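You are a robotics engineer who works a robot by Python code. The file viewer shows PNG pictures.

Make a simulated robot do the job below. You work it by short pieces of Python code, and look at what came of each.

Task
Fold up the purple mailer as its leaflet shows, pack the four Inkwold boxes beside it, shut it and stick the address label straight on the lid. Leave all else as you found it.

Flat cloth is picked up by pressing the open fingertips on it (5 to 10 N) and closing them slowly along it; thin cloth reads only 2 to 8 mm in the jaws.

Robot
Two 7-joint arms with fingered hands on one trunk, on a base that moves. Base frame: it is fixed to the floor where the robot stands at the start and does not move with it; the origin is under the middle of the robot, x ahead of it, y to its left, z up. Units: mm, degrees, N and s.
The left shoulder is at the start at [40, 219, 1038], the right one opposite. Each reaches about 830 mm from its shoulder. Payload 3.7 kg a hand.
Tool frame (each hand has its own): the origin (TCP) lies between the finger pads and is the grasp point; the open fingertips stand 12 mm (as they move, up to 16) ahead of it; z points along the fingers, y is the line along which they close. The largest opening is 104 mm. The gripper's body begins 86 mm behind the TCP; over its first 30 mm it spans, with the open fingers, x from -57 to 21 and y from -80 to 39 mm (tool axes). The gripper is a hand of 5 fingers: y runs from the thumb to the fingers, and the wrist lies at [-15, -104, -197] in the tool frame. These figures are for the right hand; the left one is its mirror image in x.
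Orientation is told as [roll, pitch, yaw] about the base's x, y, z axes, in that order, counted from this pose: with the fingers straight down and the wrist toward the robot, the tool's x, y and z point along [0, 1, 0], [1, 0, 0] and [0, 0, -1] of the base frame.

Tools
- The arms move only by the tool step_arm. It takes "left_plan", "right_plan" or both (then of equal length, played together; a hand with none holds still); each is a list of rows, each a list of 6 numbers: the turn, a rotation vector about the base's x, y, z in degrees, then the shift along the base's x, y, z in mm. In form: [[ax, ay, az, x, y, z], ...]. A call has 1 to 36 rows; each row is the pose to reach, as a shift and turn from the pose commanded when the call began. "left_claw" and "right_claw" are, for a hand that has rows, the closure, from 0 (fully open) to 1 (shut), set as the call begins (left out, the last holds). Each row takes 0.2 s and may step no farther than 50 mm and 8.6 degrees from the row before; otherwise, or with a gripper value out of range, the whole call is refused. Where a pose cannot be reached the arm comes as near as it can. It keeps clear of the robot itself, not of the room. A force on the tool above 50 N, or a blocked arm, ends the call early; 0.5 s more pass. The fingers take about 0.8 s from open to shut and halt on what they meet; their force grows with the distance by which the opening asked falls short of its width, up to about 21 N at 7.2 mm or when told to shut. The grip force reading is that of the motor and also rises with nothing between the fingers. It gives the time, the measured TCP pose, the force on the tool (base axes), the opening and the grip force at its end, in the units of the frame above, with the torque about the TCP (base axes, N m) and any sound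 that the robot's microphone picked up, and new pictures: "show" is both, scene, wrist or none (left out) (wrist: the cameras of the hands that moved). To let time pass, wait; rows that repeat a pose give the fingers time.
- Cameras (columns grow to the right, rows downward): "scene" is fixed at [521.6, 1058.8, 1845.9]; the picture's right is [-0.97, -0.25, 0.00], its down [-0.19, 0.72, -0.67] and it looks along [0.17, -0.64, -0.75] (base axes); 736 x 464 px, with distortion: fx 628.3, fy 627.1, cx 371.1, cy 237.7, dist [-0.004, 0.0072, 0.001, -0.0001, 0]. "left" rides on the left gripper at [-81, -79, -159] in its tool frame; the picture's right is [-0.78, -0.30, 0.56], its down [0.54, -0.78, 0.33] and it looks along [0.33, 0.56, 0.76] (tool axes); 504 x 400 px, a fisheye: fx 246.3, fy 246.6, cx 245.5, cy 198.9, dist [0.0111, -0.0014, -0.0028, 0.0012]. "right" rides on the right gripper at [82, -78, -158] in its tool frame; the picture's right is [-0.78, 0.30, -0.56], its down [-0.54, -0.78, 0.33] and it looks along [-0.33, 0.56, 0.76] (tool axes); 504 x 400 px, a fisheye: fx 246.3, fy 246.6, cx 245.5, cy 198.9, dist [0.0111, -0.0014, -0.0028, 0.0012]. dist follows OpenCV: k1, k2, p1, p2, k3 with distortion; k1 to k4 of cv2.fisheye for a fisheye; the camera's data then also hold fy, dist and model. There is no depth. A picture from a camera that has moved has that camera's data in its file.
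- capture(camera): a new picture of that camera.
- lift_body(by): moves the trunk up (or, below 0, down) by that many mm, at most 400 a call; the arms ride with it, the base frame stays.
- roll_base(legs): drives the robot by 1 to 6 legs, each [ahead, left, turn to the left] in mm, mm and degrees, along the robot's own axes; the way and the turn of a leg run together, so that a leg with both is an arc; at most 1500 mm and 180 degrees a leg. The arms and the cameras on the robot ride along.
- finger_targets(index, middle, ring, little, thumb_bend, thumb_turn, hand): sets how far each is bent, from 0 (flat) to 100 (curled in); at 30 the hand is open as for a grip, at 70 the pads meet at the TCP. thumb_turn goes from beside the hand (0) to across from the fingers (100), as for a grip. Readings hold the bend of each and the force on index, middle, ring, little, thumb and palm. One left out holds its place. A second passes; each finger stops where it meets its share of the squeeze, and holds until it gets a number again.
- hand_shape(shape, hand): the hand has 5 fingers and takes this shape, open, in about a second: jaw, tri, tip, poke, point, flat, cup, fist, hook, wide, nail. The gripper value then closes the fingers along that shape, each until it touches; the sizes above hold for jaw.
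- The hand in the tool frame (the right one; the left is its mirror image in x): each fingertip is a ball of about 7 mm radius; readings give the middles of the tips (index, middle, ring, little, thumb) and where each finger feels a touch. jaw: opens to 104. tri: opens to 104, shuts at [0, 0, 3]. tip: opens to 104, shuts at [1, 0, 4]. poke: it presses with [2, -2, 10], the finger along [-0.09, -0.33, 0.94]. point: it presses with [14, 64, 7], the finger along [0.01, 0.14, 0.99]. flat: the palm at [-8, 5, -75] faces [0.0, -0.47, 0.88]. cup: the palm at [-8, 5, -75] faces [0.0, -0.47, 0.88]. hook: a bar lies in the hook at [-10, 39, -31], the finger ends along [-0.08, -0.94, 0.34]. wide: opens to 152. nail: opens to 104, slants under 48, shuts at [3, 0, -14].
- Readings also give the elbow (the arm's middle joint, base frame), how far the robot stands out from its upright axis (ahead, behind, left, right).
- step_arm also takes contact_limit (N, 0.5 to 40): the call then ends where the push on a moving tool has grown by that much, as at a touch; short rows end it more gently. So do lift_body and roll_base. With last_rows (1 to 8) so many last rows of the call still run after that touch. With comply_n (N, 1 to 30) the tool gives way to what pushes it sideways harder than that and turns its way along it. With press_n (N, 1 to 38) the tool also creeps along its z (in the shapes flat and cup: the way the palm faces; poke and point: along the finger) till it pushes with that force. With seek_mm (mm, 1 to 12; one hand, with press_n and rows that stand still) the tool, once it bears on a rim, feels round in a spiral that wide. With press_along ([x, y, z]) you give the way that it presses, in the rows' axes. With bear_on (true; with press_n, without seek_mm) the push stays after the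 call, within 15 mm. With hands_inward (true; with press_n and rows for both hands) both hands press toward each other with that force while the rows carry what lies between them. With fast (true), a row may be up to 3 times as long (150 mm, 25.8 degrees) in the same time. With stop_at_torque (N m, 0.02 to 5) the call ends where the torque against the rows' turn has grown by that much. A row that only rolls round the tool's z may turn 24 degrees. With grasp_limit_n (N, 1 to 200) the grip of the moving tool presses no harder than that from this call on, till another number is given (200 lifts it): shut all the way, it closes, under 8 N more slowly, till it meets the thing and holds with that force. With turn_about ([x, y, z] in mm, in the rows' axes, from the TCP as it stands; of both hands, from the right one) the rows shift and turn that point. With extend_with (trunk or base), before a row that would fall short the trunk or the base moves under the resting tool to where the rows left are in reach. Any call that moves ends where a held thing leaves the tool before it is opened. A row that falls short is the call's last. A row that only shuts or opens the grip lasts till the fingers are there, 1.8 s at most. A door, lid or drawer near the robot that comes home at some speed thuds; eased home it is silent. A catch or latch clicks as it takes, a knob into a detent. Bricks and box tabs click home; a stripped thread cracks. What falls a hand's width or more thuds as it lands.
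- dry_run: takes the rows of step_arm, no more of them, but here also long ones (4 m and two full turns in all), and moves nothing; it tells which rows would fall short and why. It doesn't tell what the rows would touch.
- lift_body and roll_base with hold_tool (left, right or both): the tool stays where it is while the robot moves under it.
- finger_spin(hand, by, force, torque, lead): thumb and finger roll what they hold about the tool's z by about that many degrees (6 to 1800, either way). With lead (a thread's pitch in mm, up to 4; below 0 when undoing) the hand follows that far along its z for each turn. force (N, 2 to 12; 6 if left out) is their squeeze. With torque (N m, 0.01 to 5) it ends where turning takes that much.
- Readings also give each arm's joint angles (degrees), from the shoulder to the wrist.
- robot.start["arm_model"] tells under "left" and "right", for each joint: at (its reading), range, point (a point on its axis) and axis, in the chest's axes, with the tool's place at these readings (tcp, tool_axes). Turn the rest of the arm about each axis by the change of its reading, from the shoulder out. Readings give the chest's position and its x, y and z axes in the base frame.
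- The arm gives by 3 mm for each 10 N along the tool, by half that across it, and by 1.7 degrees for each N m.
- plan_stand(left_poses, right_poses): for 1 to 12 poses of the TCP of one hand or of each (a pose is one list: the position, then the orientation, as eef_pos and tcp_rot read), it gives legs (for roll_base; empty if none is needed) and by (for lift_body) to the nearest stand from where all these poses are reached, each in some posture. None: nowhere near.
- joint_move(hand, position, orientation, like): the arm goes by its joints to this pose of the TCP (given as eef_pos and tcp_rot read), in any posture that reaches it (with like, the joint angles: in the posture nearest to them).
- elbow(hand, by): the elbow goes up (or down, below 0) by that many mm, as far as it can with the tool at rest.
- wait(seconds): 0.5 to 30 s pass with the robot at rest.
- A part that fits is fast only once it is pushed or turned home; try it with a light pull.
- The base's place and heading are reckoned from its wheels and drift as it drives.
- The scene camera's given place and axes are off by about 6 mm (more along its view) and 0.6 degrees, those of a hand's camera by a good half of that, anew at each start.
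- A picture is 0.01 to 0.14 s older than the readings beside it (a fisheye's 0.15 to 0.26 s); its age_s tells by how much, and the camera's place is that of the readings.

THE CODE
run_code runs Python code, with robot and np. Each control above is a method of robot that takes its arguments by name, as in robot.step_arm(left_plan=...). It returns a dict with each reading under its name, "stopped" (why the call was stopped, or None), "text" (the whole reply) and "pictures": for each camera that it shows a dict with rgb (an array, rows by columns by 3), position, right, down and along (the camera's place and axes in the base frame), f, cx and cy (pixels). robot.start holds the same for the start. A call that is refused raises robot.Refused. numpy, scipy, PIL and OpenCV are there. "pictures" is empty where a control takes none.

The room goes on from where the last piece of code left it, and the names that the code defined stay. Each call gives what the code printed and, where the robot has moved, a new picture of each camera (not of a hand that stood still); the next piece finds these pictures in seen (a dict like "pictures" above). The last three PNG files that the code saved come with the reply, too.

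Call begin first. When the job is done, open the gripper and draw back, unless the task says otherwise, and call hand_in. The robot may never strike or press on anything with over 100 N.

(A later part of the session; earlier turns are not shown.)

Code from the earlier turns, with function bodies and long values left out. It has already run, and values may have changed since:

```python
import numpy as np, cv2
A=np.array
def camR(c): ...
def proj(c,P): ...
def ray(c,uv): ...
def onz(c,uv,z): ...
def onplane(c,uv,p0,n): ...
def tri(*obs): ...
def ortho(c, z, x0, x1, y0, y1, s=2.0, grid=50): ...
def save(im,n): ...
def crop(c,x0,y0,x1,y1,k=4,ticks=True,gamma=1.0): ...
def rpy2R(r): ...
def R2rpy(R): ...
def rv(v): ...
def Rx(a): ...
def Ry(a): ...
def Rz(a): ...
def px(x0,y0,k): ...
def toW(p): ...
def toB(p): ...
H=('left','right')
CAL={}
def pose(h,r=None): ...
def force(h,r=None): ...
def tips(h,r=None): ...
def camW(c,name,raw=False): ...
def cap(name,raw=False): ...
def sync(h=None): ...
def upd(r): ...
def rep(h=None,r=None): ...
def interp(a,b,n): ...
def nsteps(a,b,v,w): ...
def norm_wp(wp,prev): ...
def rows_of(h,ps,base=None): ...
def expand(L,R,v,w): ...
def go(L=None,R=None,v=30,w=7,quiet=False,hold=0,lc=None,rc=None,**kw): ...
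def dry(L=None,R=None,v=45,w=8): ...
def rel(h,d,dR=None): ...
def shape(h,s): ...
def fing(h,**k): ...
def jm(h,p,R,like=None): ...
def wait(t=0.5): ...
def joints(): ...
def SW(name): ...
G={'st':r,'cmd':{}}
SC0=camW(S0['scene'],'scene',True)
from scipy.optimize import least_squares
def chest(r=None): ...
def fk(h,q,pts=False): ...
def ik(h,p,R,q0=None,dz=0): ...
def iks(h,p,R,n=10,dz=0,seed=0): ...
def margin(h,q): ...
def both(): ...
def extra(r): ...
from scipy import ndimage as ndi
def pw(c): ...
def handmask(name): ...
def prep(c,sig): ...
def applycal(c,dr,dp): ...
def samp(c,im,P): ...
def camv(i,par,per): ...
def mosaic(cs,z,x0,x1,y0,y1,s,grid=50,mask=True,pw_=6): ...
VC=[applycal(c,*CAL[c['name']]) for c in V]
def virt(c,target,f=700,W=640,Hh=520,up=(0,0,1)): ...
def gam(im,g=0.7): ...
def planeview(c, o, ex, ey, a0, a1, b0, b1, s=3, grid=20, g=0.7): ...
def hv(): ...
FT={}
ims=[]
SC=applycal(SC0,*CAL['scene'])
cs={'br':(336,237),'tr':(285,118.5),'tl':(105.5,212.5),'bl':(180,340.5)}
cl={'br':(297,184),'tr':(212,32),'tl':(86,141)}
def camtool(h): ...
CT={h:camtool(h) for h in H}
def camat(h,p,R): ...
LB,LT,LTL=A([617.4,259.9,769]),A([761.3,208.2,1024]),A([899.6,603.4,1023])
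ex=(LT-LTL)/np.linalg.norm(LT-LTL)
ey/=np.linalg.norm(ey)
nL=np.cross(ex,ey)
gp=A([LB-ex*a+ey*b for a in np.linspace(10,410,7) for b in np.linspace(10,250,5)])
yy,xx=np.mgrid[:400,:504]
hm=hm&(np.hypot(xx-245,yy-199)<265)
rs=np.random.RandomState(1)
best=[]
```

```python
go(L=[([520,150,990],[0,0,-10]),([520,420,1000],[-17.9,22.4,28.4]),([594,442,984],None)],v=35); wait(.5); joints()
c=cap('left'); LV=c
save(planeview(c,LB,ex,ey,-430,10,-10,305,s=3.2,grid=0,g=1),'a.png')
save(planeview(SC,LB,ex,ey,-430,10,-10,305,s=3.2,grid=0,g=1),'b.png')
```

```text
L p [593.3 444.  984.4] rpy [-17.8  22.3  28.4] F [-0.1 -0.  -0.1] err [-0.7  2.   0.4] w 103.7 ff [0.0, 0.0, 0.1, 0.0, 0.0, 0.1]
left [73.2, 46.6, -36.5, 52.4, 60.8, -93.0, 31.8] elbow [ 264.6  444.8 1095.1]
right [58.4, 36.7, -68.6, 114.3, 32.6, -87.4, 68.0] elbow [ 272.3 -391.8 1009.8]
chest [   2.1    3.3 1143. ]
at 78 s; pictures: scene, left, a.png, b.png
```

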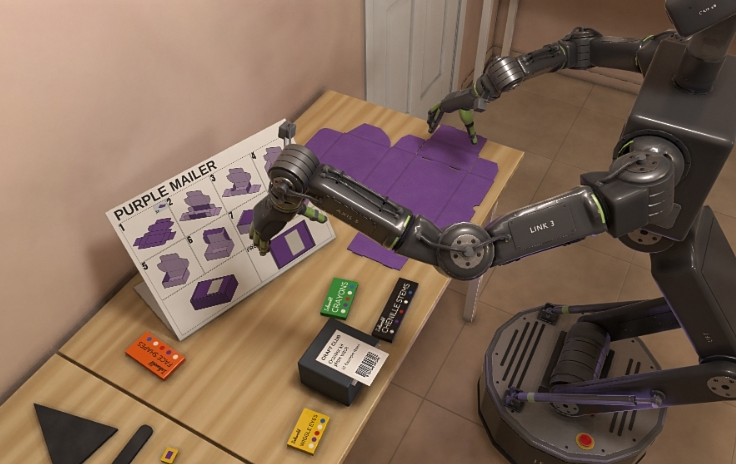

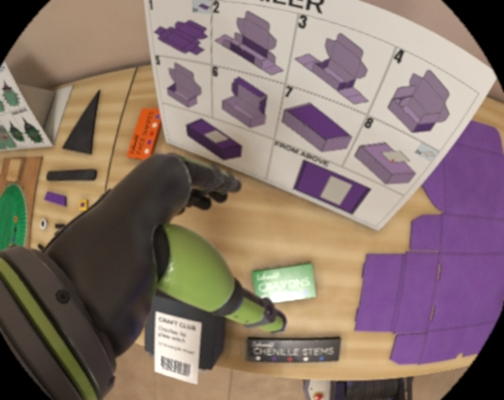

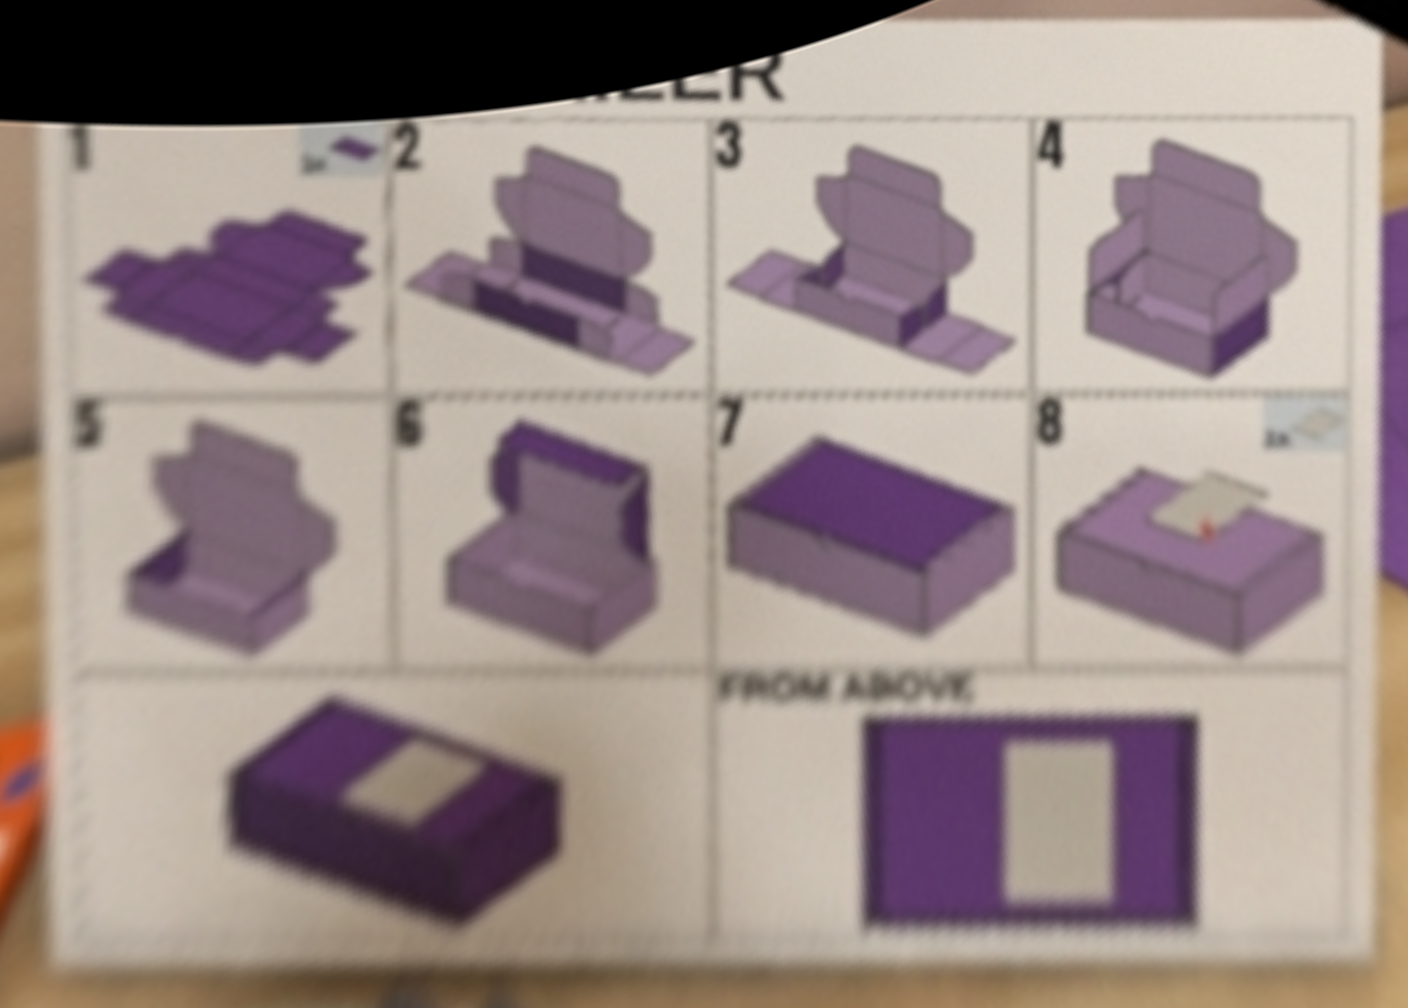

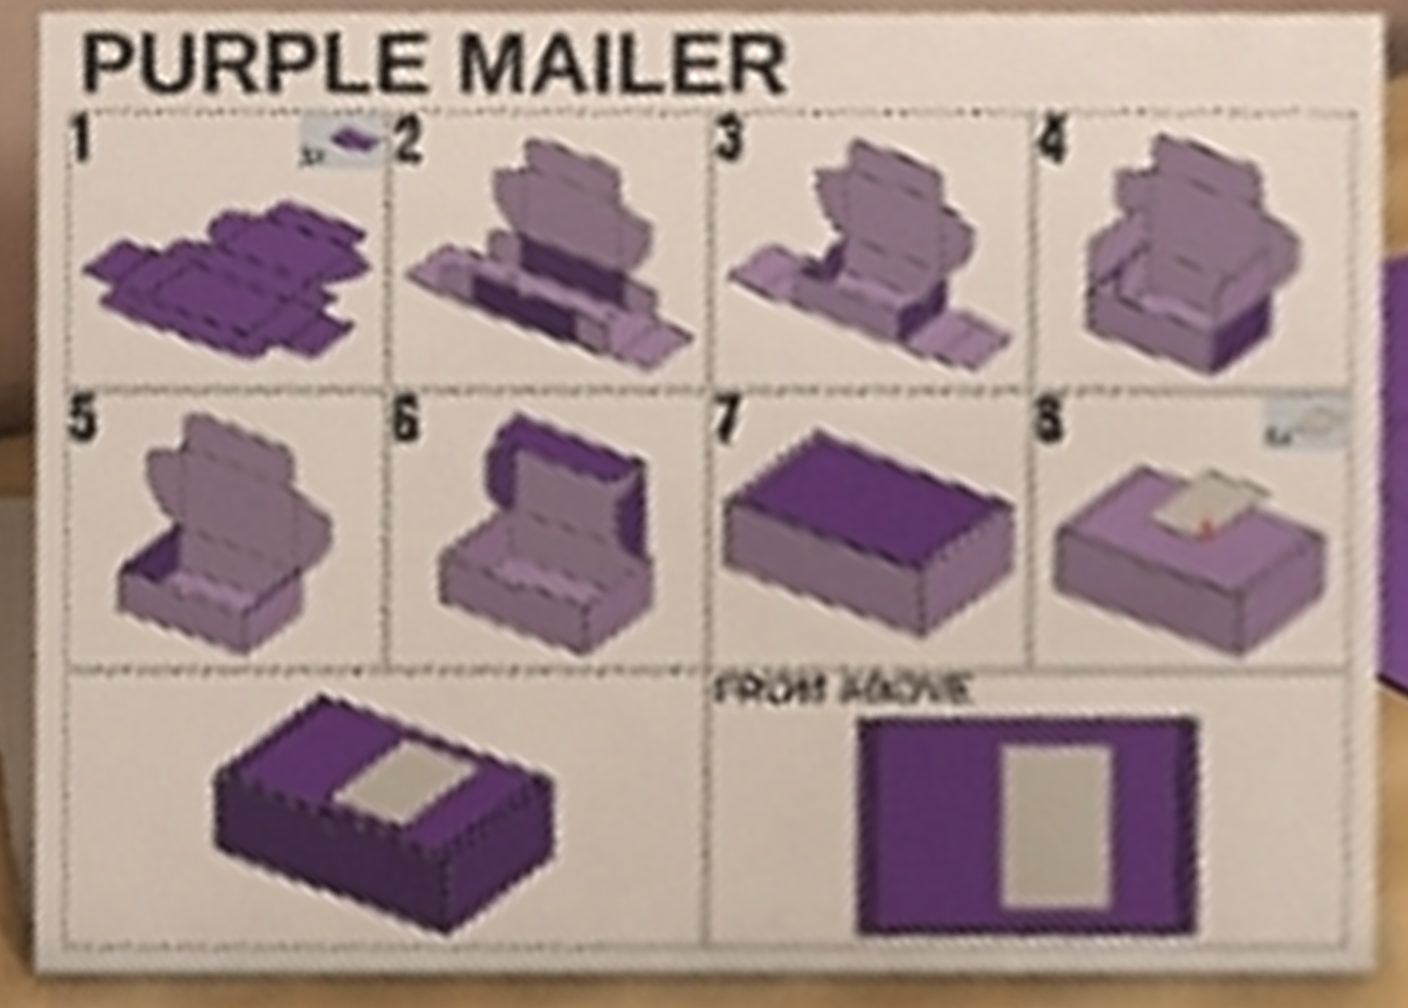

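```python
LV2=None
go(L=[([520,420,1000],None),([520,150,990],[0,0,-10]),([560,60,900],[0,-50,-60])],v=40)
def fset(h,n=2,**k):
    r=fing(h,**k)
    for i in range(n):
        t0=A(r[h+'_fingertips']); r=wait(0.6)
        if np.abs(A(r[h+'_fingertips'])-t0).max()<1: break
    return r
def hv2(x=0):
    c=cap('left'); p,R=pose('right'); return planeview(c,p+R[:,0]*x,R[:,1],-R[:,2],-70,70,-25,120,s=3.5)
ims=[]
fset('right',index=0,middle=0,ring=0,little=0,thumb_turn=100,thumb_bend=50)
for tb in [70,80,90,100]:
    r=fset('right',thumb_bend=tb); print(tb,r['right_bend'],r['right_fingertips']); ims.append(hv2())
shape('right','nail')
for cl in [0.65,0.85]:
    r=go(R=[rel('right',[0,0,0])],rc=cl,hold=5,quiet=True); print(cl,r['right_bend'],r['right_fingertips'],r['right_gripper_width']); ims.append(hv2())
save(np.vstack([np.hstack(ims[:3]),np.hstack(ims[3:])]),'a.png')
dry(R=[([350,-40,800],[0,-45,20])])
```

```text
L p [559.5  59.1 901.3] rpy [ -0.7 -50.3 -59.5] F [ 0.2 -0.3 -0.9] err [-0.5 -0.9  1.3] w 103.7 ff [0.0, 0.0, 0.0, 0.1, 0.0, 0.0]
70 [0.0, 1.0, 1.0, 0.0, 32.0, 100.0] [[11.1, 99.7, -28.9], [-11.2, 106.0, -19.2], [-31.2, 97.4, -23.6], [-54.1, 76.3, -37.1], [-1.8, -19.8, 5.8]]
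80 [0.0, 1.0, 1.0, 0.0, 76.0, 92.0] [[11.1, 99.6, -28.2], [-11.2, 106.0, -19.2], [-31.2, 97.4, -23.6], [-54.1, 76.3, -37.1], [0.5, -7.4, 4.4]]
90 [0.0, 1.0, 1.0, 0.0, 91.0, 71.0] [[11.1, 99.6, -28.2], [-11.2, 106.0, -19.2], [-31.2, 97.4, -23.6], [-54.1, 76.3, -37.1], [15.3, 11.8, -5.4]]
100 [0.0, 1.0, 1.0, 0.0, 100.0, 21.0] [[11.1, 99.6, -28.2], [-11.2, 106.0, -19.2], [-31.2, 97.4, -23.6], [-54.1, 76.3, -37.1], [30.5, 36.3, -36.7]]
0.65 [67.0, 93.0, 95.0, 96.0, 46.0, 100.0] [[2.2, 24.7, -14.6], [-9.3, -4.2, -46.5], [-24.7, -7.0, -54.9], [-36.1, -7.8, -62.0], [1.2, -25.9, -15.0]] 36.2
0.85 [73.0, 93.0, 95.0, 96.0, 50.0, 100.0] [[3.2, 15.1, -13.0], [-9.3, -4.2, -46.5], [-24.4, -7.0, -55.2], [-36.1, -7.8, -62.0], [2.9, -15.5, -15.5]] 15.3
every row is in reach
right fingertips at the last pose, as now bent (base frame): [[523.0, -110.0, 819.0], [488.0, -126.0, 830.0], [482.0, -143.0, 834.0], [478.0, -155.0, 838.0], [500.0, -112.0, 799.0]]
at 100 s; pictures: scene, right, left, a.png
```

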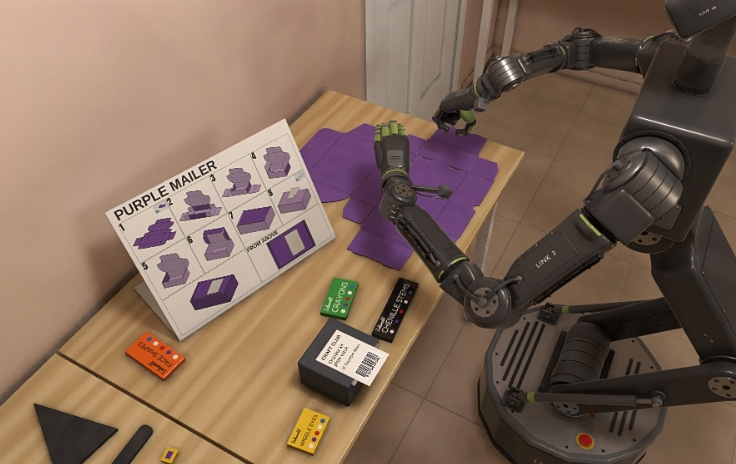

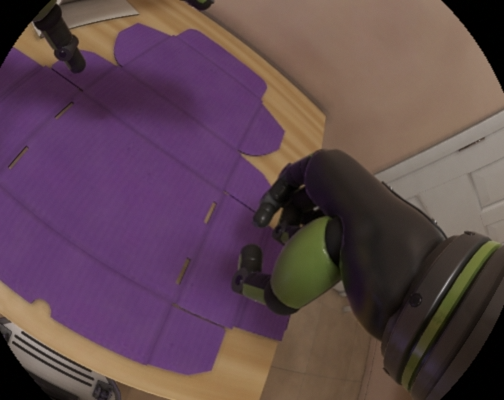

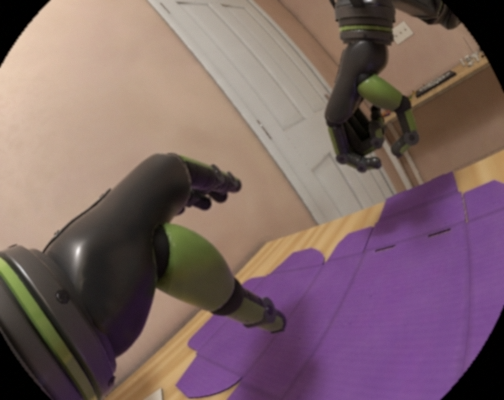

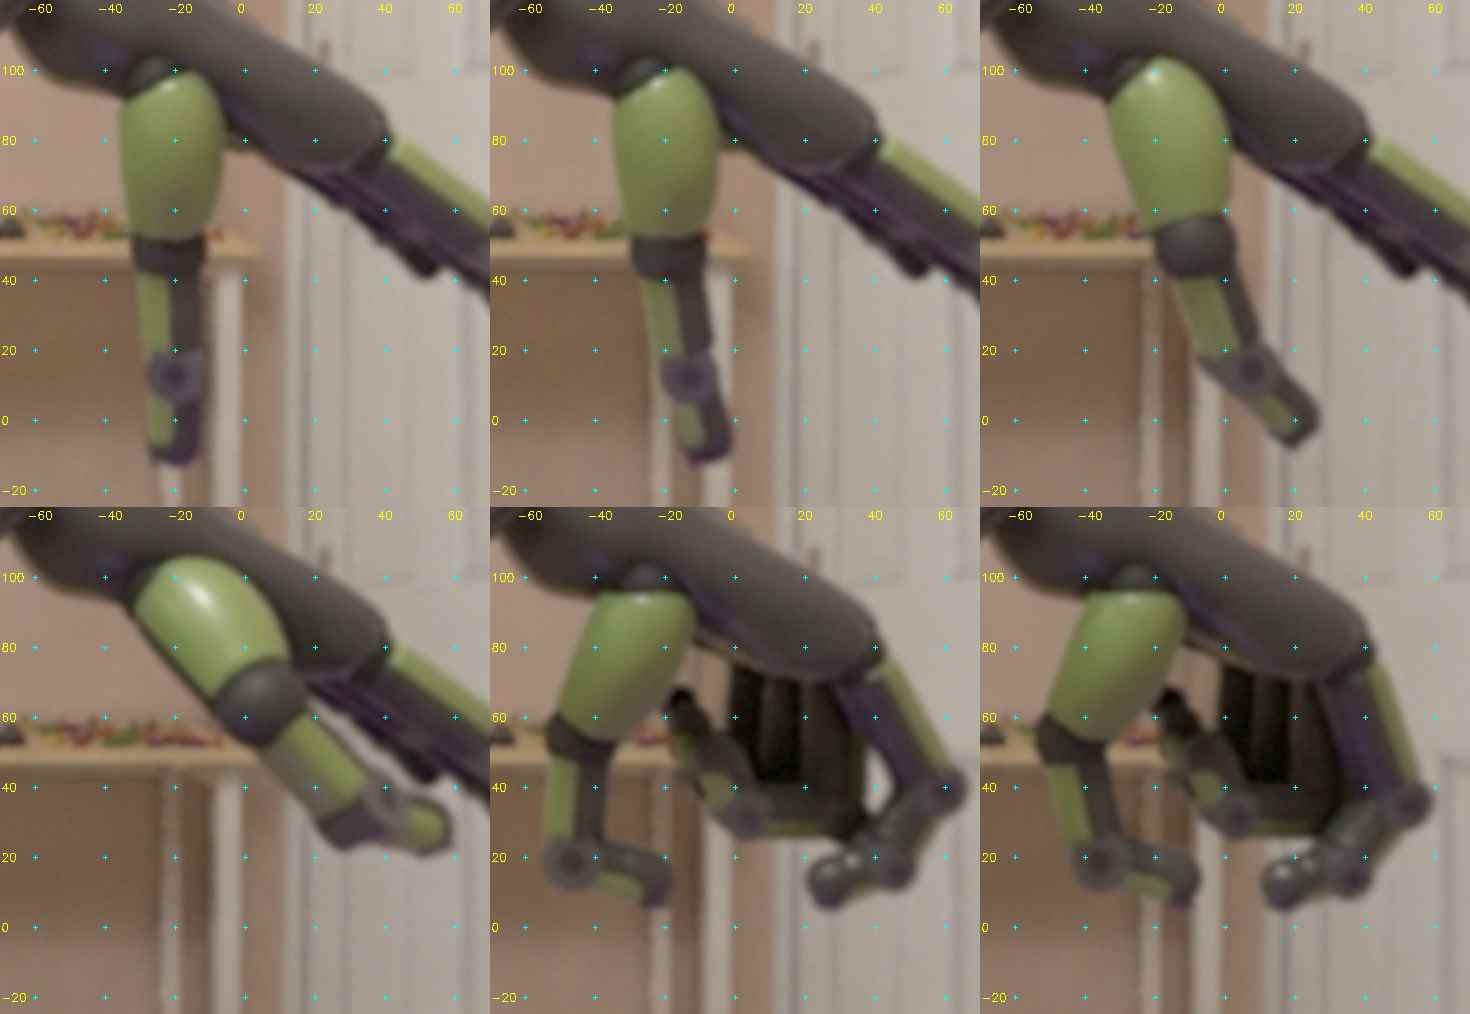

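```python
go(L=[([525,90,860],[0,0,-70])],R=[([400,-70,860],[0,0,0])],v=30,rc=0.65)
go(L=[([525,70,785],None)],lc=0.3,v=20)
go(L=[rel('left',[0,0,0])],hold=8,press_n=10,bear_on=True); print(tips('left'))
r=fset('right',index=0); print(r['right_fingertips'])
go(R=[([366,-60,785],[0,0,0])],v=25); print(tips('right')); joints()
```

```text
L p [524.4  89.9 860.8] rpy [ -0.2  -0.2 -69.9] F [-0.3  0.1 -0.1] err [-0.6 -0.1  0.8] w 103.7 ff [0.0, 0.0, 0.1, 0.1, 0.0, 0.0]
R p [398.2 -69.6 858.8] rpy [-0.2 -0.2  0. ] F [ 0.3 -0.1  0.1] err [-1.8  0.4 -1.2] w 35.0 ff [0.1, 0.0, 0.0, 0.0, 0.1, 0.0]
L p [524.9  69.7 785.3] rpy [ -0.2  -0.2 -70. ] F [0.2 0.6 0. ] err [-0.1 -0.3  0.3] w 70.4 ff [0.0, 0.0, 0.0, 0.1, 0.1, 0.0]
L p [523.9  68.4 775. ] rpy [  0.1  -0.4 -70. ] F [-4.3  0.7  9.2] err [0. 0. 0.] w 73.6 ff [0.0, 7.7, 0.1, 0.1, 2.1, 0.0]
[[533.5  25.2 771.4]
 [548.9  31.7 771.9]
 [564.5  36.2 775.6]
 [578.6  40.  789.2]
 [508.2 110.  772. ]]
[[10.3, 80.9, -15.1], [-9.3, -4.2, -46.5], [-24.4, -7.0, -55.2], [-36.1, -7.8, -62.0], [1.5, -26.0, -15.4]]
R p [363.  -59.7 785.2] rpy [-0.2 -0.2  0. ] F [-0.2 -0.3 -1. ] err [-3.   0.3  0.2] w 108.2 ff [0.1, 0.0, 0.0, 0.0, 0.0, 0.0]
[[458.8 -48.9 809.7]
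 [358.7 -68.8 831.7]
 [355.8 -83.9 840.5]
 [355.  -95.5 847.3]
 [337.  -58.1 800.5]]
left [59.0, 30.8, -72.3, 79.2, 82.4, -52.6, -31.5] elbow [ 286.5  367.1 1002.1]
right [46.2, 31.5, -82.2, 127.7, 13.1, -97.4, 84.9] elbow [ 242.5 -366.6  951.6]
chest [  -0.4    2.8 1142.5]
at 110 s; pictures: scene, right, left
```

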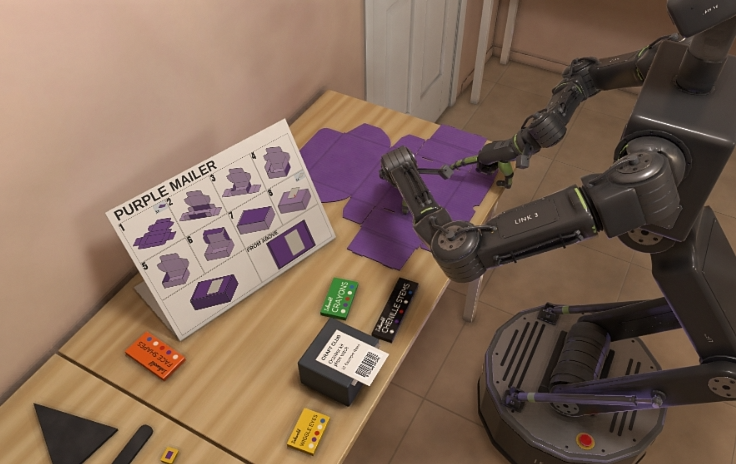

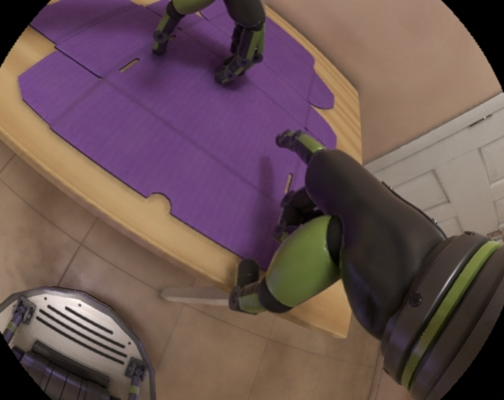

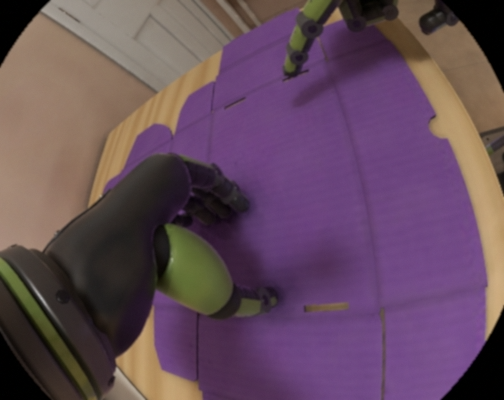

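```python
def touch(h):
    p,R=pose(h); t=G['st'].get(h+'_touch')
    if not t: print(h,'no touch'); return
    for n,x in zip(['index','middle','ring','little','thumb','palm'],t):
        if x is not None: print(' ',h,n,'tool',x,'W',p+R@A(x))
go(R=[([374,-60,765],None)],v=20)
go(R=[([374,-60,745],None)],v=1.5,contact_limit=2); touch('right'); print(tips('right')); rep('left')
```

```text
R p [370.3 -61.5 765.5] rpy [-0.2 -0.2  0. ] F [ 0.  -0.9 -0.2] err [-3.7 -1.5  0.5] w 108.5 ff [0.0, 0.0, 0.0, 0.0, 0.0, 0.0]
  >> stopped in row 11 (right hand): the force on the tool changed by as much as was asked; the commanded pose now lies on the row's line, as far along as the tool got
R p [371.8 -61.8 753.9] rpy [-0.2 -0.1  0. ] F [-0.2 -0.4  0.8] err [0. 0. 0.] w 108.5 ff [0.0, 0.0, 0.0, 0.0, 0.3, 0.0]
  right thumb tool [2.3, -26.7, -6.8] W [345.1 -59.5 760.6]
[[467.7 -51.1 778.2]
 [367.6 -71.  800.4]
 [364.7 -86.  809.2]
 [363.9 -97.7 816. ]
 [345.8 -60.3 769.2]]
L p [526.3  69.3 774. ] rpy [ -0.   -0.1 -70. ] F [0.2 0.5 7.8] err [ 2.4  0.9 -1. ] w 70.2 ff [1.8, 0.8, 0.0, 0.0, 6.5, 0.0]
at 113 s; pictures: scene, right
```

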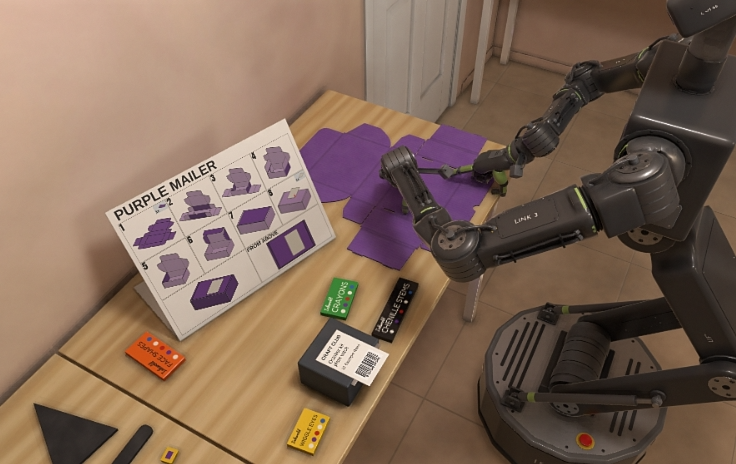

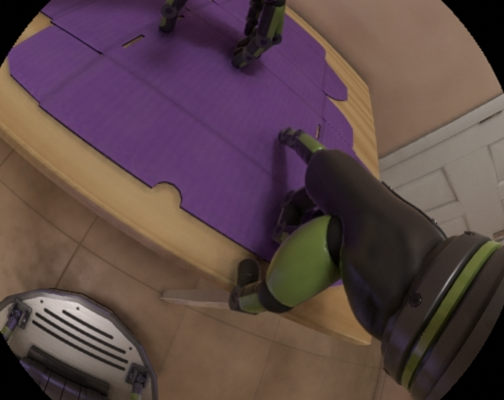

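```python
for i in range(6):
    go(R=[rel('right',[4 if i else 8,0,0])],v=2,press_n=2,hold=1); touch('right')
c=cap('right'); save(gam(crop(c,150,170,340,340,5)),'a.png')
```

```text
R p [379.7 -60.5 753.6] rpy [-0.1  0.  -0. ] F [-0.4 -0.5  2.8] err [0. 0. 0.] w 109.0 ff [0.0, 0.0, 0.1, 0.0, 2.4, 0.0]
  right thumb tool [2.4, -28.0, -6.8] W [351.7 -58.1 760.4]
R p [382.8 -60.8 753. ] rpy [-0.1  0.1  0. ] F [-0.8 -0.6  0.7] err [0. 0. 0.] w 110.3 ff [0.0, 0.0, 0.0, 0.0, 2.6, 0.0]
  right thumb tool [-0.6, -24.7, -8.1] W [358.1 -61.4 761.1]
R p [386.6 -59.9 752.8] rpy [-0.1  0.1  0.1] F [-4.4 -1.   3.2] err [0. 0. 0.] w 111.0 ff [0.0, 0.0, 0.0, 0.1, 6.1, 0.0]
  right thumb tool [0.8, -24.5, -7.1] W [362.1 -59.1 759.9]
R p [390.6 -61.1 753. ] rpy [-0.1  0.1  0.1] F [-3.4 -1.4  1.8] err [0. 0. 0.] w 111.1 ff [0.0, 0.1, 0.0, 0.1, 5.2, 0.1]
  right thumb tool [-2.5, -23.0, -6.8] W [367.6 -63.6 759.8]
R p [395.1 -61.1 752.2] rpy [-0.1  0.   0.1] F [-4.3 -0.7  2.9] err [0. 0. 0.] w 111.1 ff [0.0, 0.0, 0.0, 0.0, 6.3, 0.0]
  right thumb tool [-0.5, -24.4, -7.4] W [370.7 -61.6 759.6]
R p [398.  -61.5 753.4] rpy [-0.1  0.   0.1] F [-3.6 -1.9  0.2] err [0. 0. 0.] w 111.2 ff [0.0, 0.1, 0.0, 0.0, 5.0, 0.0]
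  right thumb tool [-2.4, -23.0, -7.2] W [375.  -64.  760.6]
at 119 s; pictures: scene, right, a.png
```

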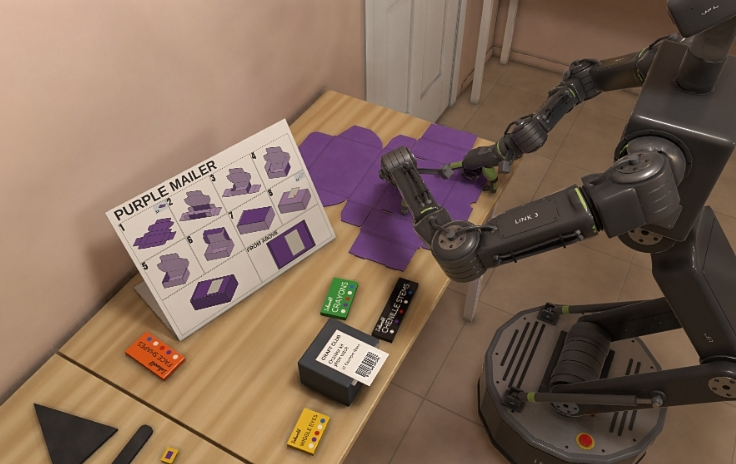

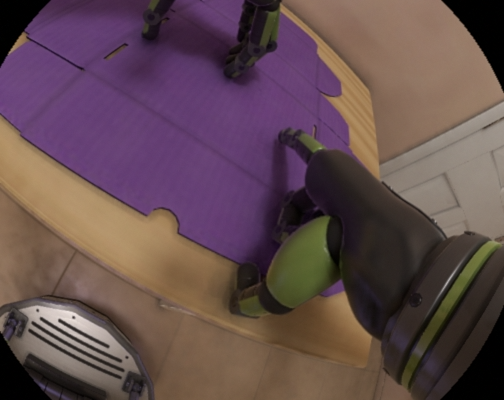

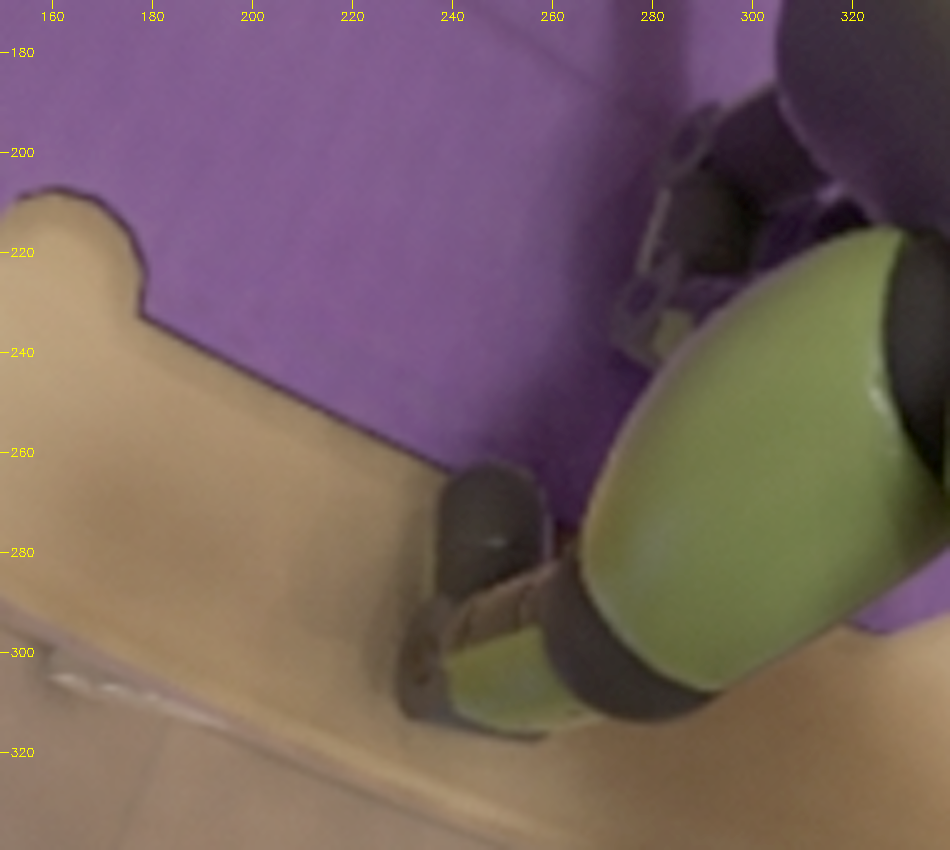

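```python
go(R=[rel('right',[2,0,3])],v=1); touch('right')
go(R=[rel('right',[2,0,5])],v=1.5); touch('right')
go(R=[rel('right',[2,0,6])],v=1.5); touch('right'); rep('left')
c=cap('right'); save(gam(crop(c,100,130,340,340,4)),'a.png')
```

```text
R p [401.  -61.6 755.7] rpy [-0.2  0.   0. ] F [-4.4 -1.4 -0.7] err [ 1.  -0.  -0.7] w 111.5 ff [0.0, 0.0, 0.0, 0.0, 3.6, 0.0]
  right thumb tool [-4.3, -22.7, -6.9] W [378.3 -65.8 762.6]
R p [403.5 -60.3 761.4] rpy [-0.2  0.   0. ] F [-3.4 -1.4 -0.3] err [1.5 1.3 0. ] w 111.5 ff [0.1, 0.0, 0.1, 0.1, 3.0, 0.1]
  right thumb tool [-4.0, -23.2, -7.2] W [380.3 -64.3 768.6]
R p [405.2 -60.5 768.1] rpy [-0.1 -0.1  0. ] F [-0.4 -0.6  0.2] err [1.2 1.  0.7] w 108.6 ff [0.0, 0.1, 0.0, 0.0, 0.0, 0.0]
right no touch
L p [527.1  69.7 775.2] rpy [  0.2  -0.3 -69.8] F [ 2.3 -1.1 10.8] err [3.2 1.3 0.2] w 72.6 ff [1.6, 1.9, 0.0, 0.0, 6.2, 0.1]
at 123 s; pictures: scene, right, a.png
```

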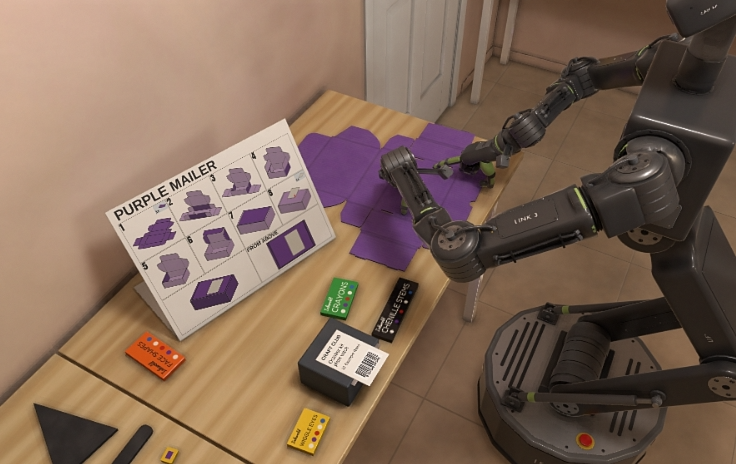

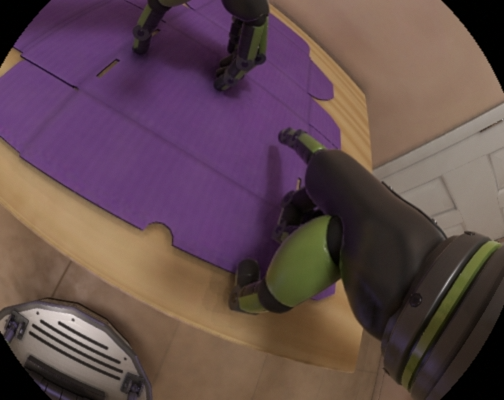

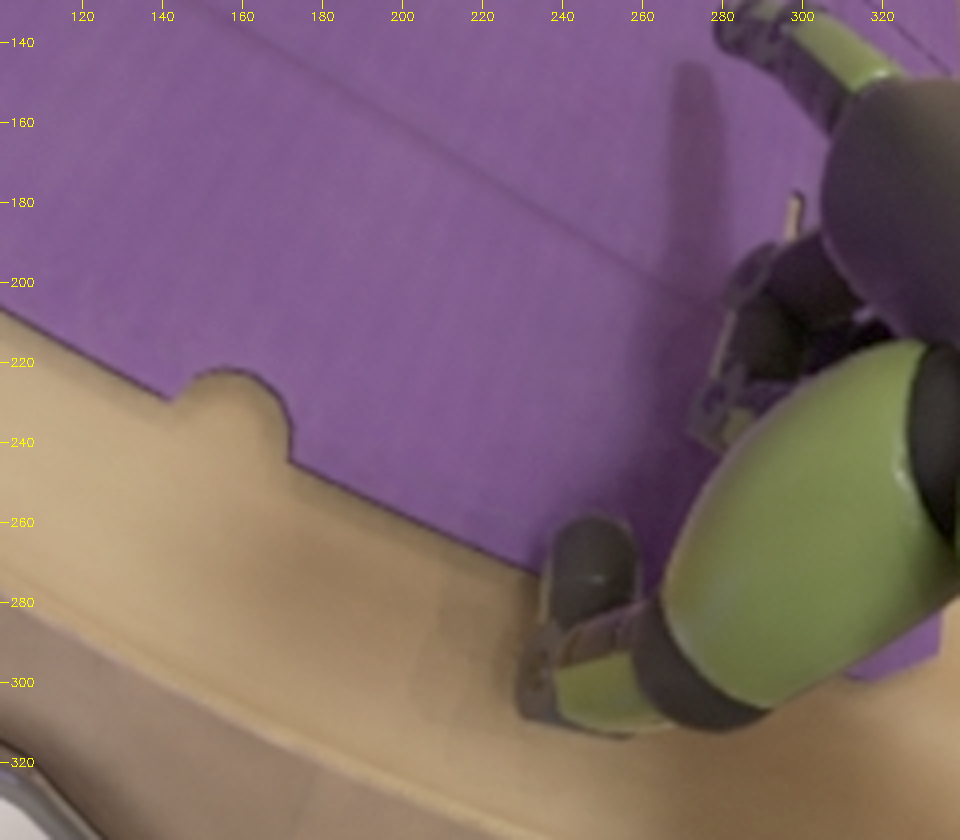

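```python
lib4=r'''
ZM=761.7
def T4(R=np.eye(3),p=(0,0,0)):
    T=np.eye(4);T[:3,:3]=R;T[:3,3]=p;return T
def mir(P): return [(a,-b) for a,b in P]
arc=lambda cx,cy,r,a0,a1,n=6:[(cx+r*np.cos(np.radians(a)),cy+r*np.sin(np.radians(a))) for a in np.linspace(a0,a1,n)]
HW=72.5; BU=74.7; BV=116.
ear=[(0,2.5),(66,2.5),(69.5,6),(69.5,55),(46,68),(0,71)]
dust=[(0,2),(12,5),(30,17),(45,33),(58,52),(64,65),(64,115),(0,136)]
inner=[(0,-71.5),(71,-69),(71,-53),(73.3,-52),(73.3,-28),(71,-27),(71,27),(71.01,27),(73.3,28),(73.3,52),(71,53),(71,69),(0,71.5)]
rect=lambda l,w:[(0,-w),(l,-w),(l,w),(0,w)]
# name: parent, hinge origin in parent, direction angle, polygon (a away from hinge, b)
PAN={
'base':(None,None,0,[(-BU,-BV),(BU,-BV),(BU,BV),(-BU,BV)]),
'F':('base',(-BU,0),180,[(0,-113.5),(HW,-113.5)]+arc(HW,0,11,270,90,7)+[(HW,113.5),(0,113.5)]),
'B':('base',(BU,0),0,rect(HW,112)),
'FL':('F',(0,-113.5),-90,ear),'FR':('F',(0,113.5),90,mir(ear)),
'BL':('B',(0,112),90,mir(ear)),'BR':('B',(0,-112),-90,ear),
'lid':('B',(HW,0),0,rect(144.5,104)),
'DL':('lid',(0,104),90,mir(dust)),'DR':('lid',(0,-104),-90,dust),
'T':('lid',(144.5,0),0,[(0,-99.5)]+arc(50,-81.5,18,-90,0,5)+arc(50,81.5,18,0,90,5)+[(0,99.5)]),
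'L':('base',(0,BV),90,rect(73,75.5)),'R':('base',(0,-BV),-90,rect(73,75.5)),
'Lb':('L',(73,0),0,rect(7,71.5)),'Rb':('R',(73,0),0,rect(7,71.5)),
'Li':('Lb',(7,0),0,inner),'Ri':('Rb',(7,0),0,inner)}
BX=dict(x=509.,y=8.7,yaw=-1.05,dz=0.,rx=0.,ry=0.,**{k:0. for k in PAN if k!='base'})
def frames(b=None):
    b=b or BX
    Fm={'base':T4(Rz(b['yaw'])@Ry(b['ry'])@Rx(b['rx']),(b['x'],b['y'],ZM+b['dz']))}
    for k,(par,o,d,poly) in PAN.items():
        if par: Fm[k]=Fm[par]@T4(Rz(d)@Ry(-b[k]),(o[0],o[1],0))
    return Fm
def ppt(k,a,bb,n=0,b=None,Fm=None,**ch):
    if Fm is None:
        d=dict(b or BX); d.update(ch); Fm=frames(d)
    return (Fm[k]@A([a,bb,n,1.]))[:3]
def bpt(u,v,h=0): return ppt('base',u,v,h)
def poly3(k,Fm,step=None,n=0):
    P=A(PAN[k][3],float)
    if step:
        Q=[]
        for a,b in zip(P,np.roll(P,-1,0)):
            m=max(1,int(np.linalg.norm(b-a)/step)); Q+=[a+(b-a)*i/m for i in range(m)]
        P=A(Q)
    return np.c_[P,np.full(len(P),n),np.ones(len(P))]@Fm[k].T[:,:3]
SLOTS=[[(su*24.5,sv*107.3),(su*55.5,sv*107.3),(su*55.5,sv*111.7),(su*24.5,sv*111.7)] for su in(1,-1) for sv in (1,-1)]
def overlay(c,b=None,k=2,only=None,g=0.75,box=None,col=(0,255,255)):
    Fm=frames(b); Hh,W=c['rgb'].shape[:2]; x0,y0,x1,y1=box or (0,0,W,Hh)
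    im=crop(c,x0,y0,x1,y1,k,ticks=box is not None,gamma=g)
    def dr(P):
        ok=((P-c['position'])@c['along'])>5
        uv=(proj(c,P)-[x0,y0]+.5)*k
        for p in uv[ok]:
            if np.abs(p).max()<5000: cv2.circle(im,(int(p[0]),int(p[1])),1,col,-1)
    for n in PAN:
        if only is None or n in only: dr(poly3(n,Fm,step=5))
    return im
def occluded(c,P,Fm,skip):
    from matplotlib.path import Path
    occ=np.zeros(len(P),bool); o=c['position']
    for k in PAN:
        if k in skip: continue
        Ti=np.linalg.inv(Fm[k]); a=Ti[:3,:3]@o+Ti[:3,3]; q=P@Ti[:3,:3].T+Ti[:3,3]
        den=a[2]-q[:,2]; t=a[2]/np.where(np.abs(den)<1e-9,1e-9,den)
        X=a[:2]+(q[:,:2]-a[:2])*t[:,None]
        pl=A(PAN[k][3],np.float32)
        cand=np.where((t>0)&(t<1)&(np.abs(q[:,2])>1.5))[0]
        for i in cand:
            if cv2.pointPolygonTest(pl,(float(X[i,0]),float(X[i,1])),False)>0: occ[i]=True
    return occ
def purp(c):
    im=c['rgb'].astype(float)+1; s=im.sum(2); return (im[...,2]-im[...,1])/s, s
def silh(c,Fm):
    Hh,W=c['rgb'].shape[:2]; m=np.zeros((Hh*2,W*2),np.uint8)
    for k in PAN:
        P=poly3(k,Fm,step=6)
        cv2.fillPoly(m,[np.round((proj(c,P)*2+.5).clip(-3000,3000)).astype(np.int32)],1)
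    return m
def fitsil(cs,keys,b=None,iters=(14,8,5,3,3),verbose=True,prior=None):
    """fit outline (purple against not purple)"""
    b=dict(b or BX); b0=dict(b); pre=[]
    for c in cs:
        v,s=purp(c); im=c['rgb'].astype(float)
        dark=(s<95)|((im[...,1]>im[...,0]+3))|((np.abs(v)<0.035)&(s<260))
        dark=ndi.binary_opening(dark,iterations=1)
        pre.append((ndi.gaussian_filter(np.clip((v+0.03)/0.14,0,1),0.7),~ndi.binary_dilation(dark,iterations=2)))
    for rad in iters:
        Fm=frames(b); obs=[]
        for c,(pm,ok) in zip(cs,pre):
            m=silh(c,Fm); Hh,W=pm.shape
            for k in PAN:
                P2=A(PAN[k][3],float); Q=[];Tn=[]
                for a,e in zip(P2,np.roll(P2,-1,0)):
                    ln=np.linalg.norm(e-a)
                    if ln<4: continue
                    n=max(1,int(ln/6))
                    for i in range(n): Q.append(a+(e-a)*(i+.5)/n); Tn.append((e-a)/ln)
                Q=np.c_[A(Q),np.zeros(len(Q)),np.ones(len(Q))]; Tn=np.c_[A(Tn),np.zeros((len(Tn),2))]
                P=Q@Fm[k].T[:,:3]; uv=proj(c,P); t=proj(c,(Q+Tn)@Fm[k].T[:,:3])-uv; t/=np.linalg.norm(t,axis=1)[:,None]+1e-9
                nn=np.c_[-t[:,1],t[:,0]]
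                ins=(uv[:,0]>rad+3)&(uv[:,0]<W-rad-4)&(uv[:,1]>rad+3)&(uv[:,1]<Hh-rad-4)&(((P-c['position'])@c['along'])>20)
                sel=[];tg=[];N=[]
                for i in np.where(ins)[0]:
                    g=lambda d:m[int(round((uv[i,1]+nn[i,1]*d)*2+.5)),int(round((uv[i,0]+nn[i,0]*d)*2+.5))]
                    a1,a2=g(2.5),g(-2.5)
                    if a1==a2: continue
                    n_=nn[i] if a2 else -nn[i]
                    ds=np.arange(-rad-1,rad+1.01,.5); pts=uv[i]+ds[:,None]*n_
                    pr=ndi.map_coordinates(pm,[pts[:,1],pts[:,0]],order=1)
                    cr=np.where((pr[:-1]>=.5)&(pr[1:]<.5))[0]
                    if not len(cr): continue
                    j=cr[np.argmin(np.abs(ds[cr]))]; d=ds[j]+.5*(pr[j]-.5)/(pr[j]-pr[j+1]); q=uv[i]+d*n_
                    q2=q+2*n_
                    if not ok[int(np.clip(q2[1],0,Hh-1)),int(np.clip(q2[0],0,W-1))]: continue
                    sel.append(i);tg.append(q);N.append(n_)
                if sel: obs.append((c,k,Q[sel],A(tg),A(N)))
        def f(x):
            d=dict(b); d.update(zip(keys,x)); Fm=frames(d)
            return np.concatenate([((proj(c,Q@Fm[k].T[:,:3])-tg)*N).sum(1) for c,k,Q,tg,N in obs]+[0.02*(x-A([b0[k] for k in keys]))])
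        s=least_squares(f,[b[k] for k in keys],loss='cauchy',f_scale=max(0.8,rad/4))
        b.update(zip(keys,map(float,s.x)))
    if verbose:
        cnt={}
        for c,k,Q,tg,N in obs: cnt[k]=cnt.get(k,0)+len(Q)
        try: sd=np.sqrt(np.diag(np.linalg.inv(s.jac.T@s.jac)))
        except: sd=np.zeros(len(keys))
        print('fit',' '.join('%s=%.1f(%.1f)'%(k,b[k],e) for k,e in zip(keys,sd)),'med',round(float(np.median(np.abs(s.fun))),2),'n',len(s.fun))
    return b
def look(names=('left','right','scene')): return [cap(n) for n in names]
def show(cs,b=None,name='a.png',k=1.5,**kw):
    ims=[overlay(c,b,k=2,**kw) if c['name']!='scene' else overlay(c,b,k=3,box=(270,10,606,277),**kw)[:800,:1008] for c in cs]
    save(np.hstack(ims[:2]) if len(ims)>1 else ims[0],name)
'''
open('lib4.py','w').write(lib4); exec(lib4)
b=fitsil(VC[:8]+VC[12:],['x','y','yaw']); BX.update(b)
save(overlay(VC[12],k=2),'b.png')
go(R=[([400,-100,860],[0,0,0])],v=20)
cs=look(); BX.update(fitsil(cs,['x','y','yaw'],dict(BX,yaw=5,x=515))); show(cs)
```

```text
fit x=510.4(0.1) y=8.5(0.1) yaw=-0.7(0.0) med 0.43 n 3533
R p [400.9 -98.1 860.3] rpy [-0.1 -0.1  0. ] F [-0.3  0.  -0.1] err [0.9 1.9 0.3] w 108.6 ff [0.0, 0.0, 0.1, 0.0, 0.0, 0.0]
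fit x=522.2(0.1) y=12.1(0.2) yaw=4.4(0.0) med 0.32 n 686
at 125 s; pictures: scene, right, b.png
```

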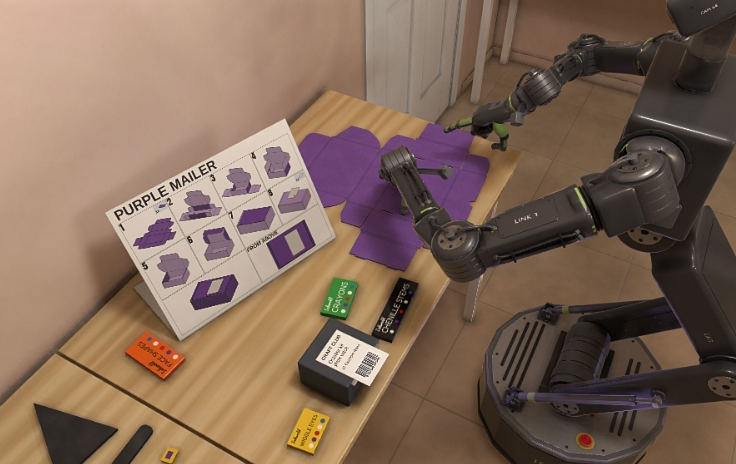

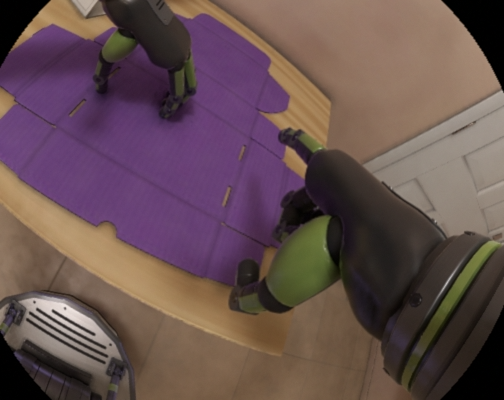

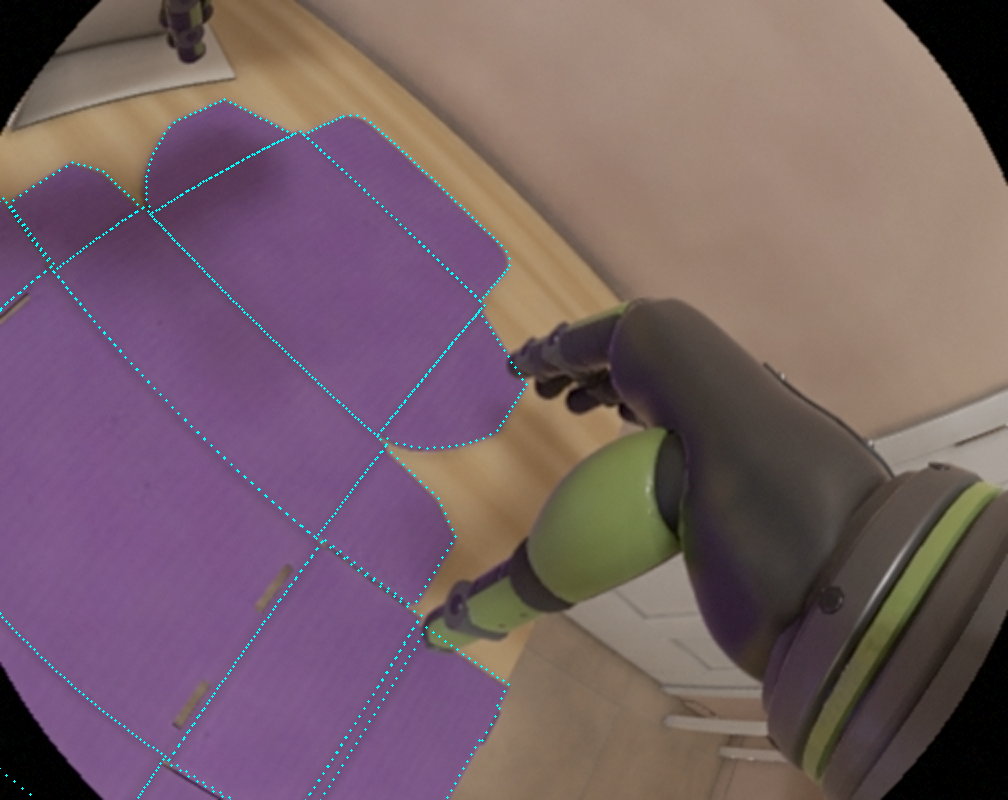

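```python
def show(cs,b=None,name='a.png',**kw):
    for c,n in zip(cs,['a.png','b.png','c.png']):
        save(overlay(c,b,k=2,**kw) if c['name']!='scene' else overlay(c,b,k=3,box=(270,10,606,277),**kw),n)
go(L=[rel('left',[0,0,25])],v=15,quiet=True)
shape('right','jaw')
pl=bpt(0,160); pr=bpt(0,-30)
go(L=[([pl[0],pl[1],800],[0,0,-30])],R=[([pr[0],pr[1],850],[0,0,30])],v=25,lc=0.1,rc=0.1)
go(L=[([pl[0],pl[1],779],None)],R=[([pr[0],pr[1],779],None)],v=20)
go(L=[rel('left',[0,0,0])],R=[rel('right',[0,0,0])],hold=6,press_n=6)
def slidepath(tx,ty,tyaw,hands=H,n=4):
    out={}
    c0=A([BX['x'],BX['y'],0])
    for h in hands:
        p,R=G['cmd'][h]; w=[]
        for f in np.linspace(0,1,n+1)[1:]:
            dR=Rz((tyaw-BX['yaw'])*f); c=c0+(A([tx,ty,0])-c0)*f
            w.append((c+dR@(p-c0),dR@R))
        out[h[0].upper()]=w
    return out
go(**slidepath(485,-85,-0.7,n=2),v=8,press_n=6)
cs=look(); BX.update(fitsil(cs,['x','y','yaw'],dict(BX,x=485,y=-85,yaw=-0.7))); show(cs[:1])
```

```text
L p [510.9 174.  794.3] rpy [ -0.3   0.1 -30.1] F [-0.4 -0.3  0.3] err [ 0.8  2.4 -5.7] w 94.1 ff [0.0, 0.0, 0.0, 0.0, 0.0, 0.0]
R p [526.2 -17.8 850. ] rpy [ 0.1 -0.1 29.7] F [ 0.8 -0.9 -0.4] err [1.7 0.1 0. ] w 93.0 ff [0.1, 0.0, 0.0, 0.1, 0.0, 0.0]
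L p [511.7 173.8 775.1] rpy [ -0.3  -0.4 -30.1] F [-0.5  1.9  5.3] err [ 1.7  2.2 -3.9] w 93.4 ff [0.1, 4.7, 0.0, 0.0, 0.0, 0.0]
R p [526.2 -17.2 779.2] rpy [ 0.1 -0.1 29.7] F [-0.5  0.3 -0.9] err [1.7 0.7 0.2] w 93.0 ff [0.0, 0.0, 0.0, 0.0, 0.0, 0.1]
L p [511.2 173.9 775. ] rpy [  0.   -0.3 -29.9] F [-1.9  1.9  5.8] err [0. 0. 0.] w 94.2 ff [0.0, 5.8, 0.0, 0.0, 0.0, 0.1]
R p [526.9 -16.3 774. ] rpy [-0.1 -0.8 29.7] F [-0.7 -1.4  6.7] err [0. 0. 0.] w 94.7 ff [0.0, 5.8, 0.0, 0.0, 0.5, 0.1]
L p [491.3  78.1 774.6] rpy [  0.2  -0.3 -34.7] F [0.8 1.5 6.2] err [0. 0. 0.] w 92.6 ff [0.3, 4.8, 0.0, 0.0, 1.3, 0.0]
R p [ 489.5 -113.   775.5] rpy [ 0.3 -0.8 24.9] F [1.  2.1 4.7] err [0. 0. 0.] w 93.1 ff [0.0, 4.3, 0.1, 0.1, 0.7, 0.1]
fit x=447.7(1.1) y=-84.3(1.6) yaw=7.7(0.3) med 0.78 n 94
at 136 s; pictures: scene, right, left, a.png
```

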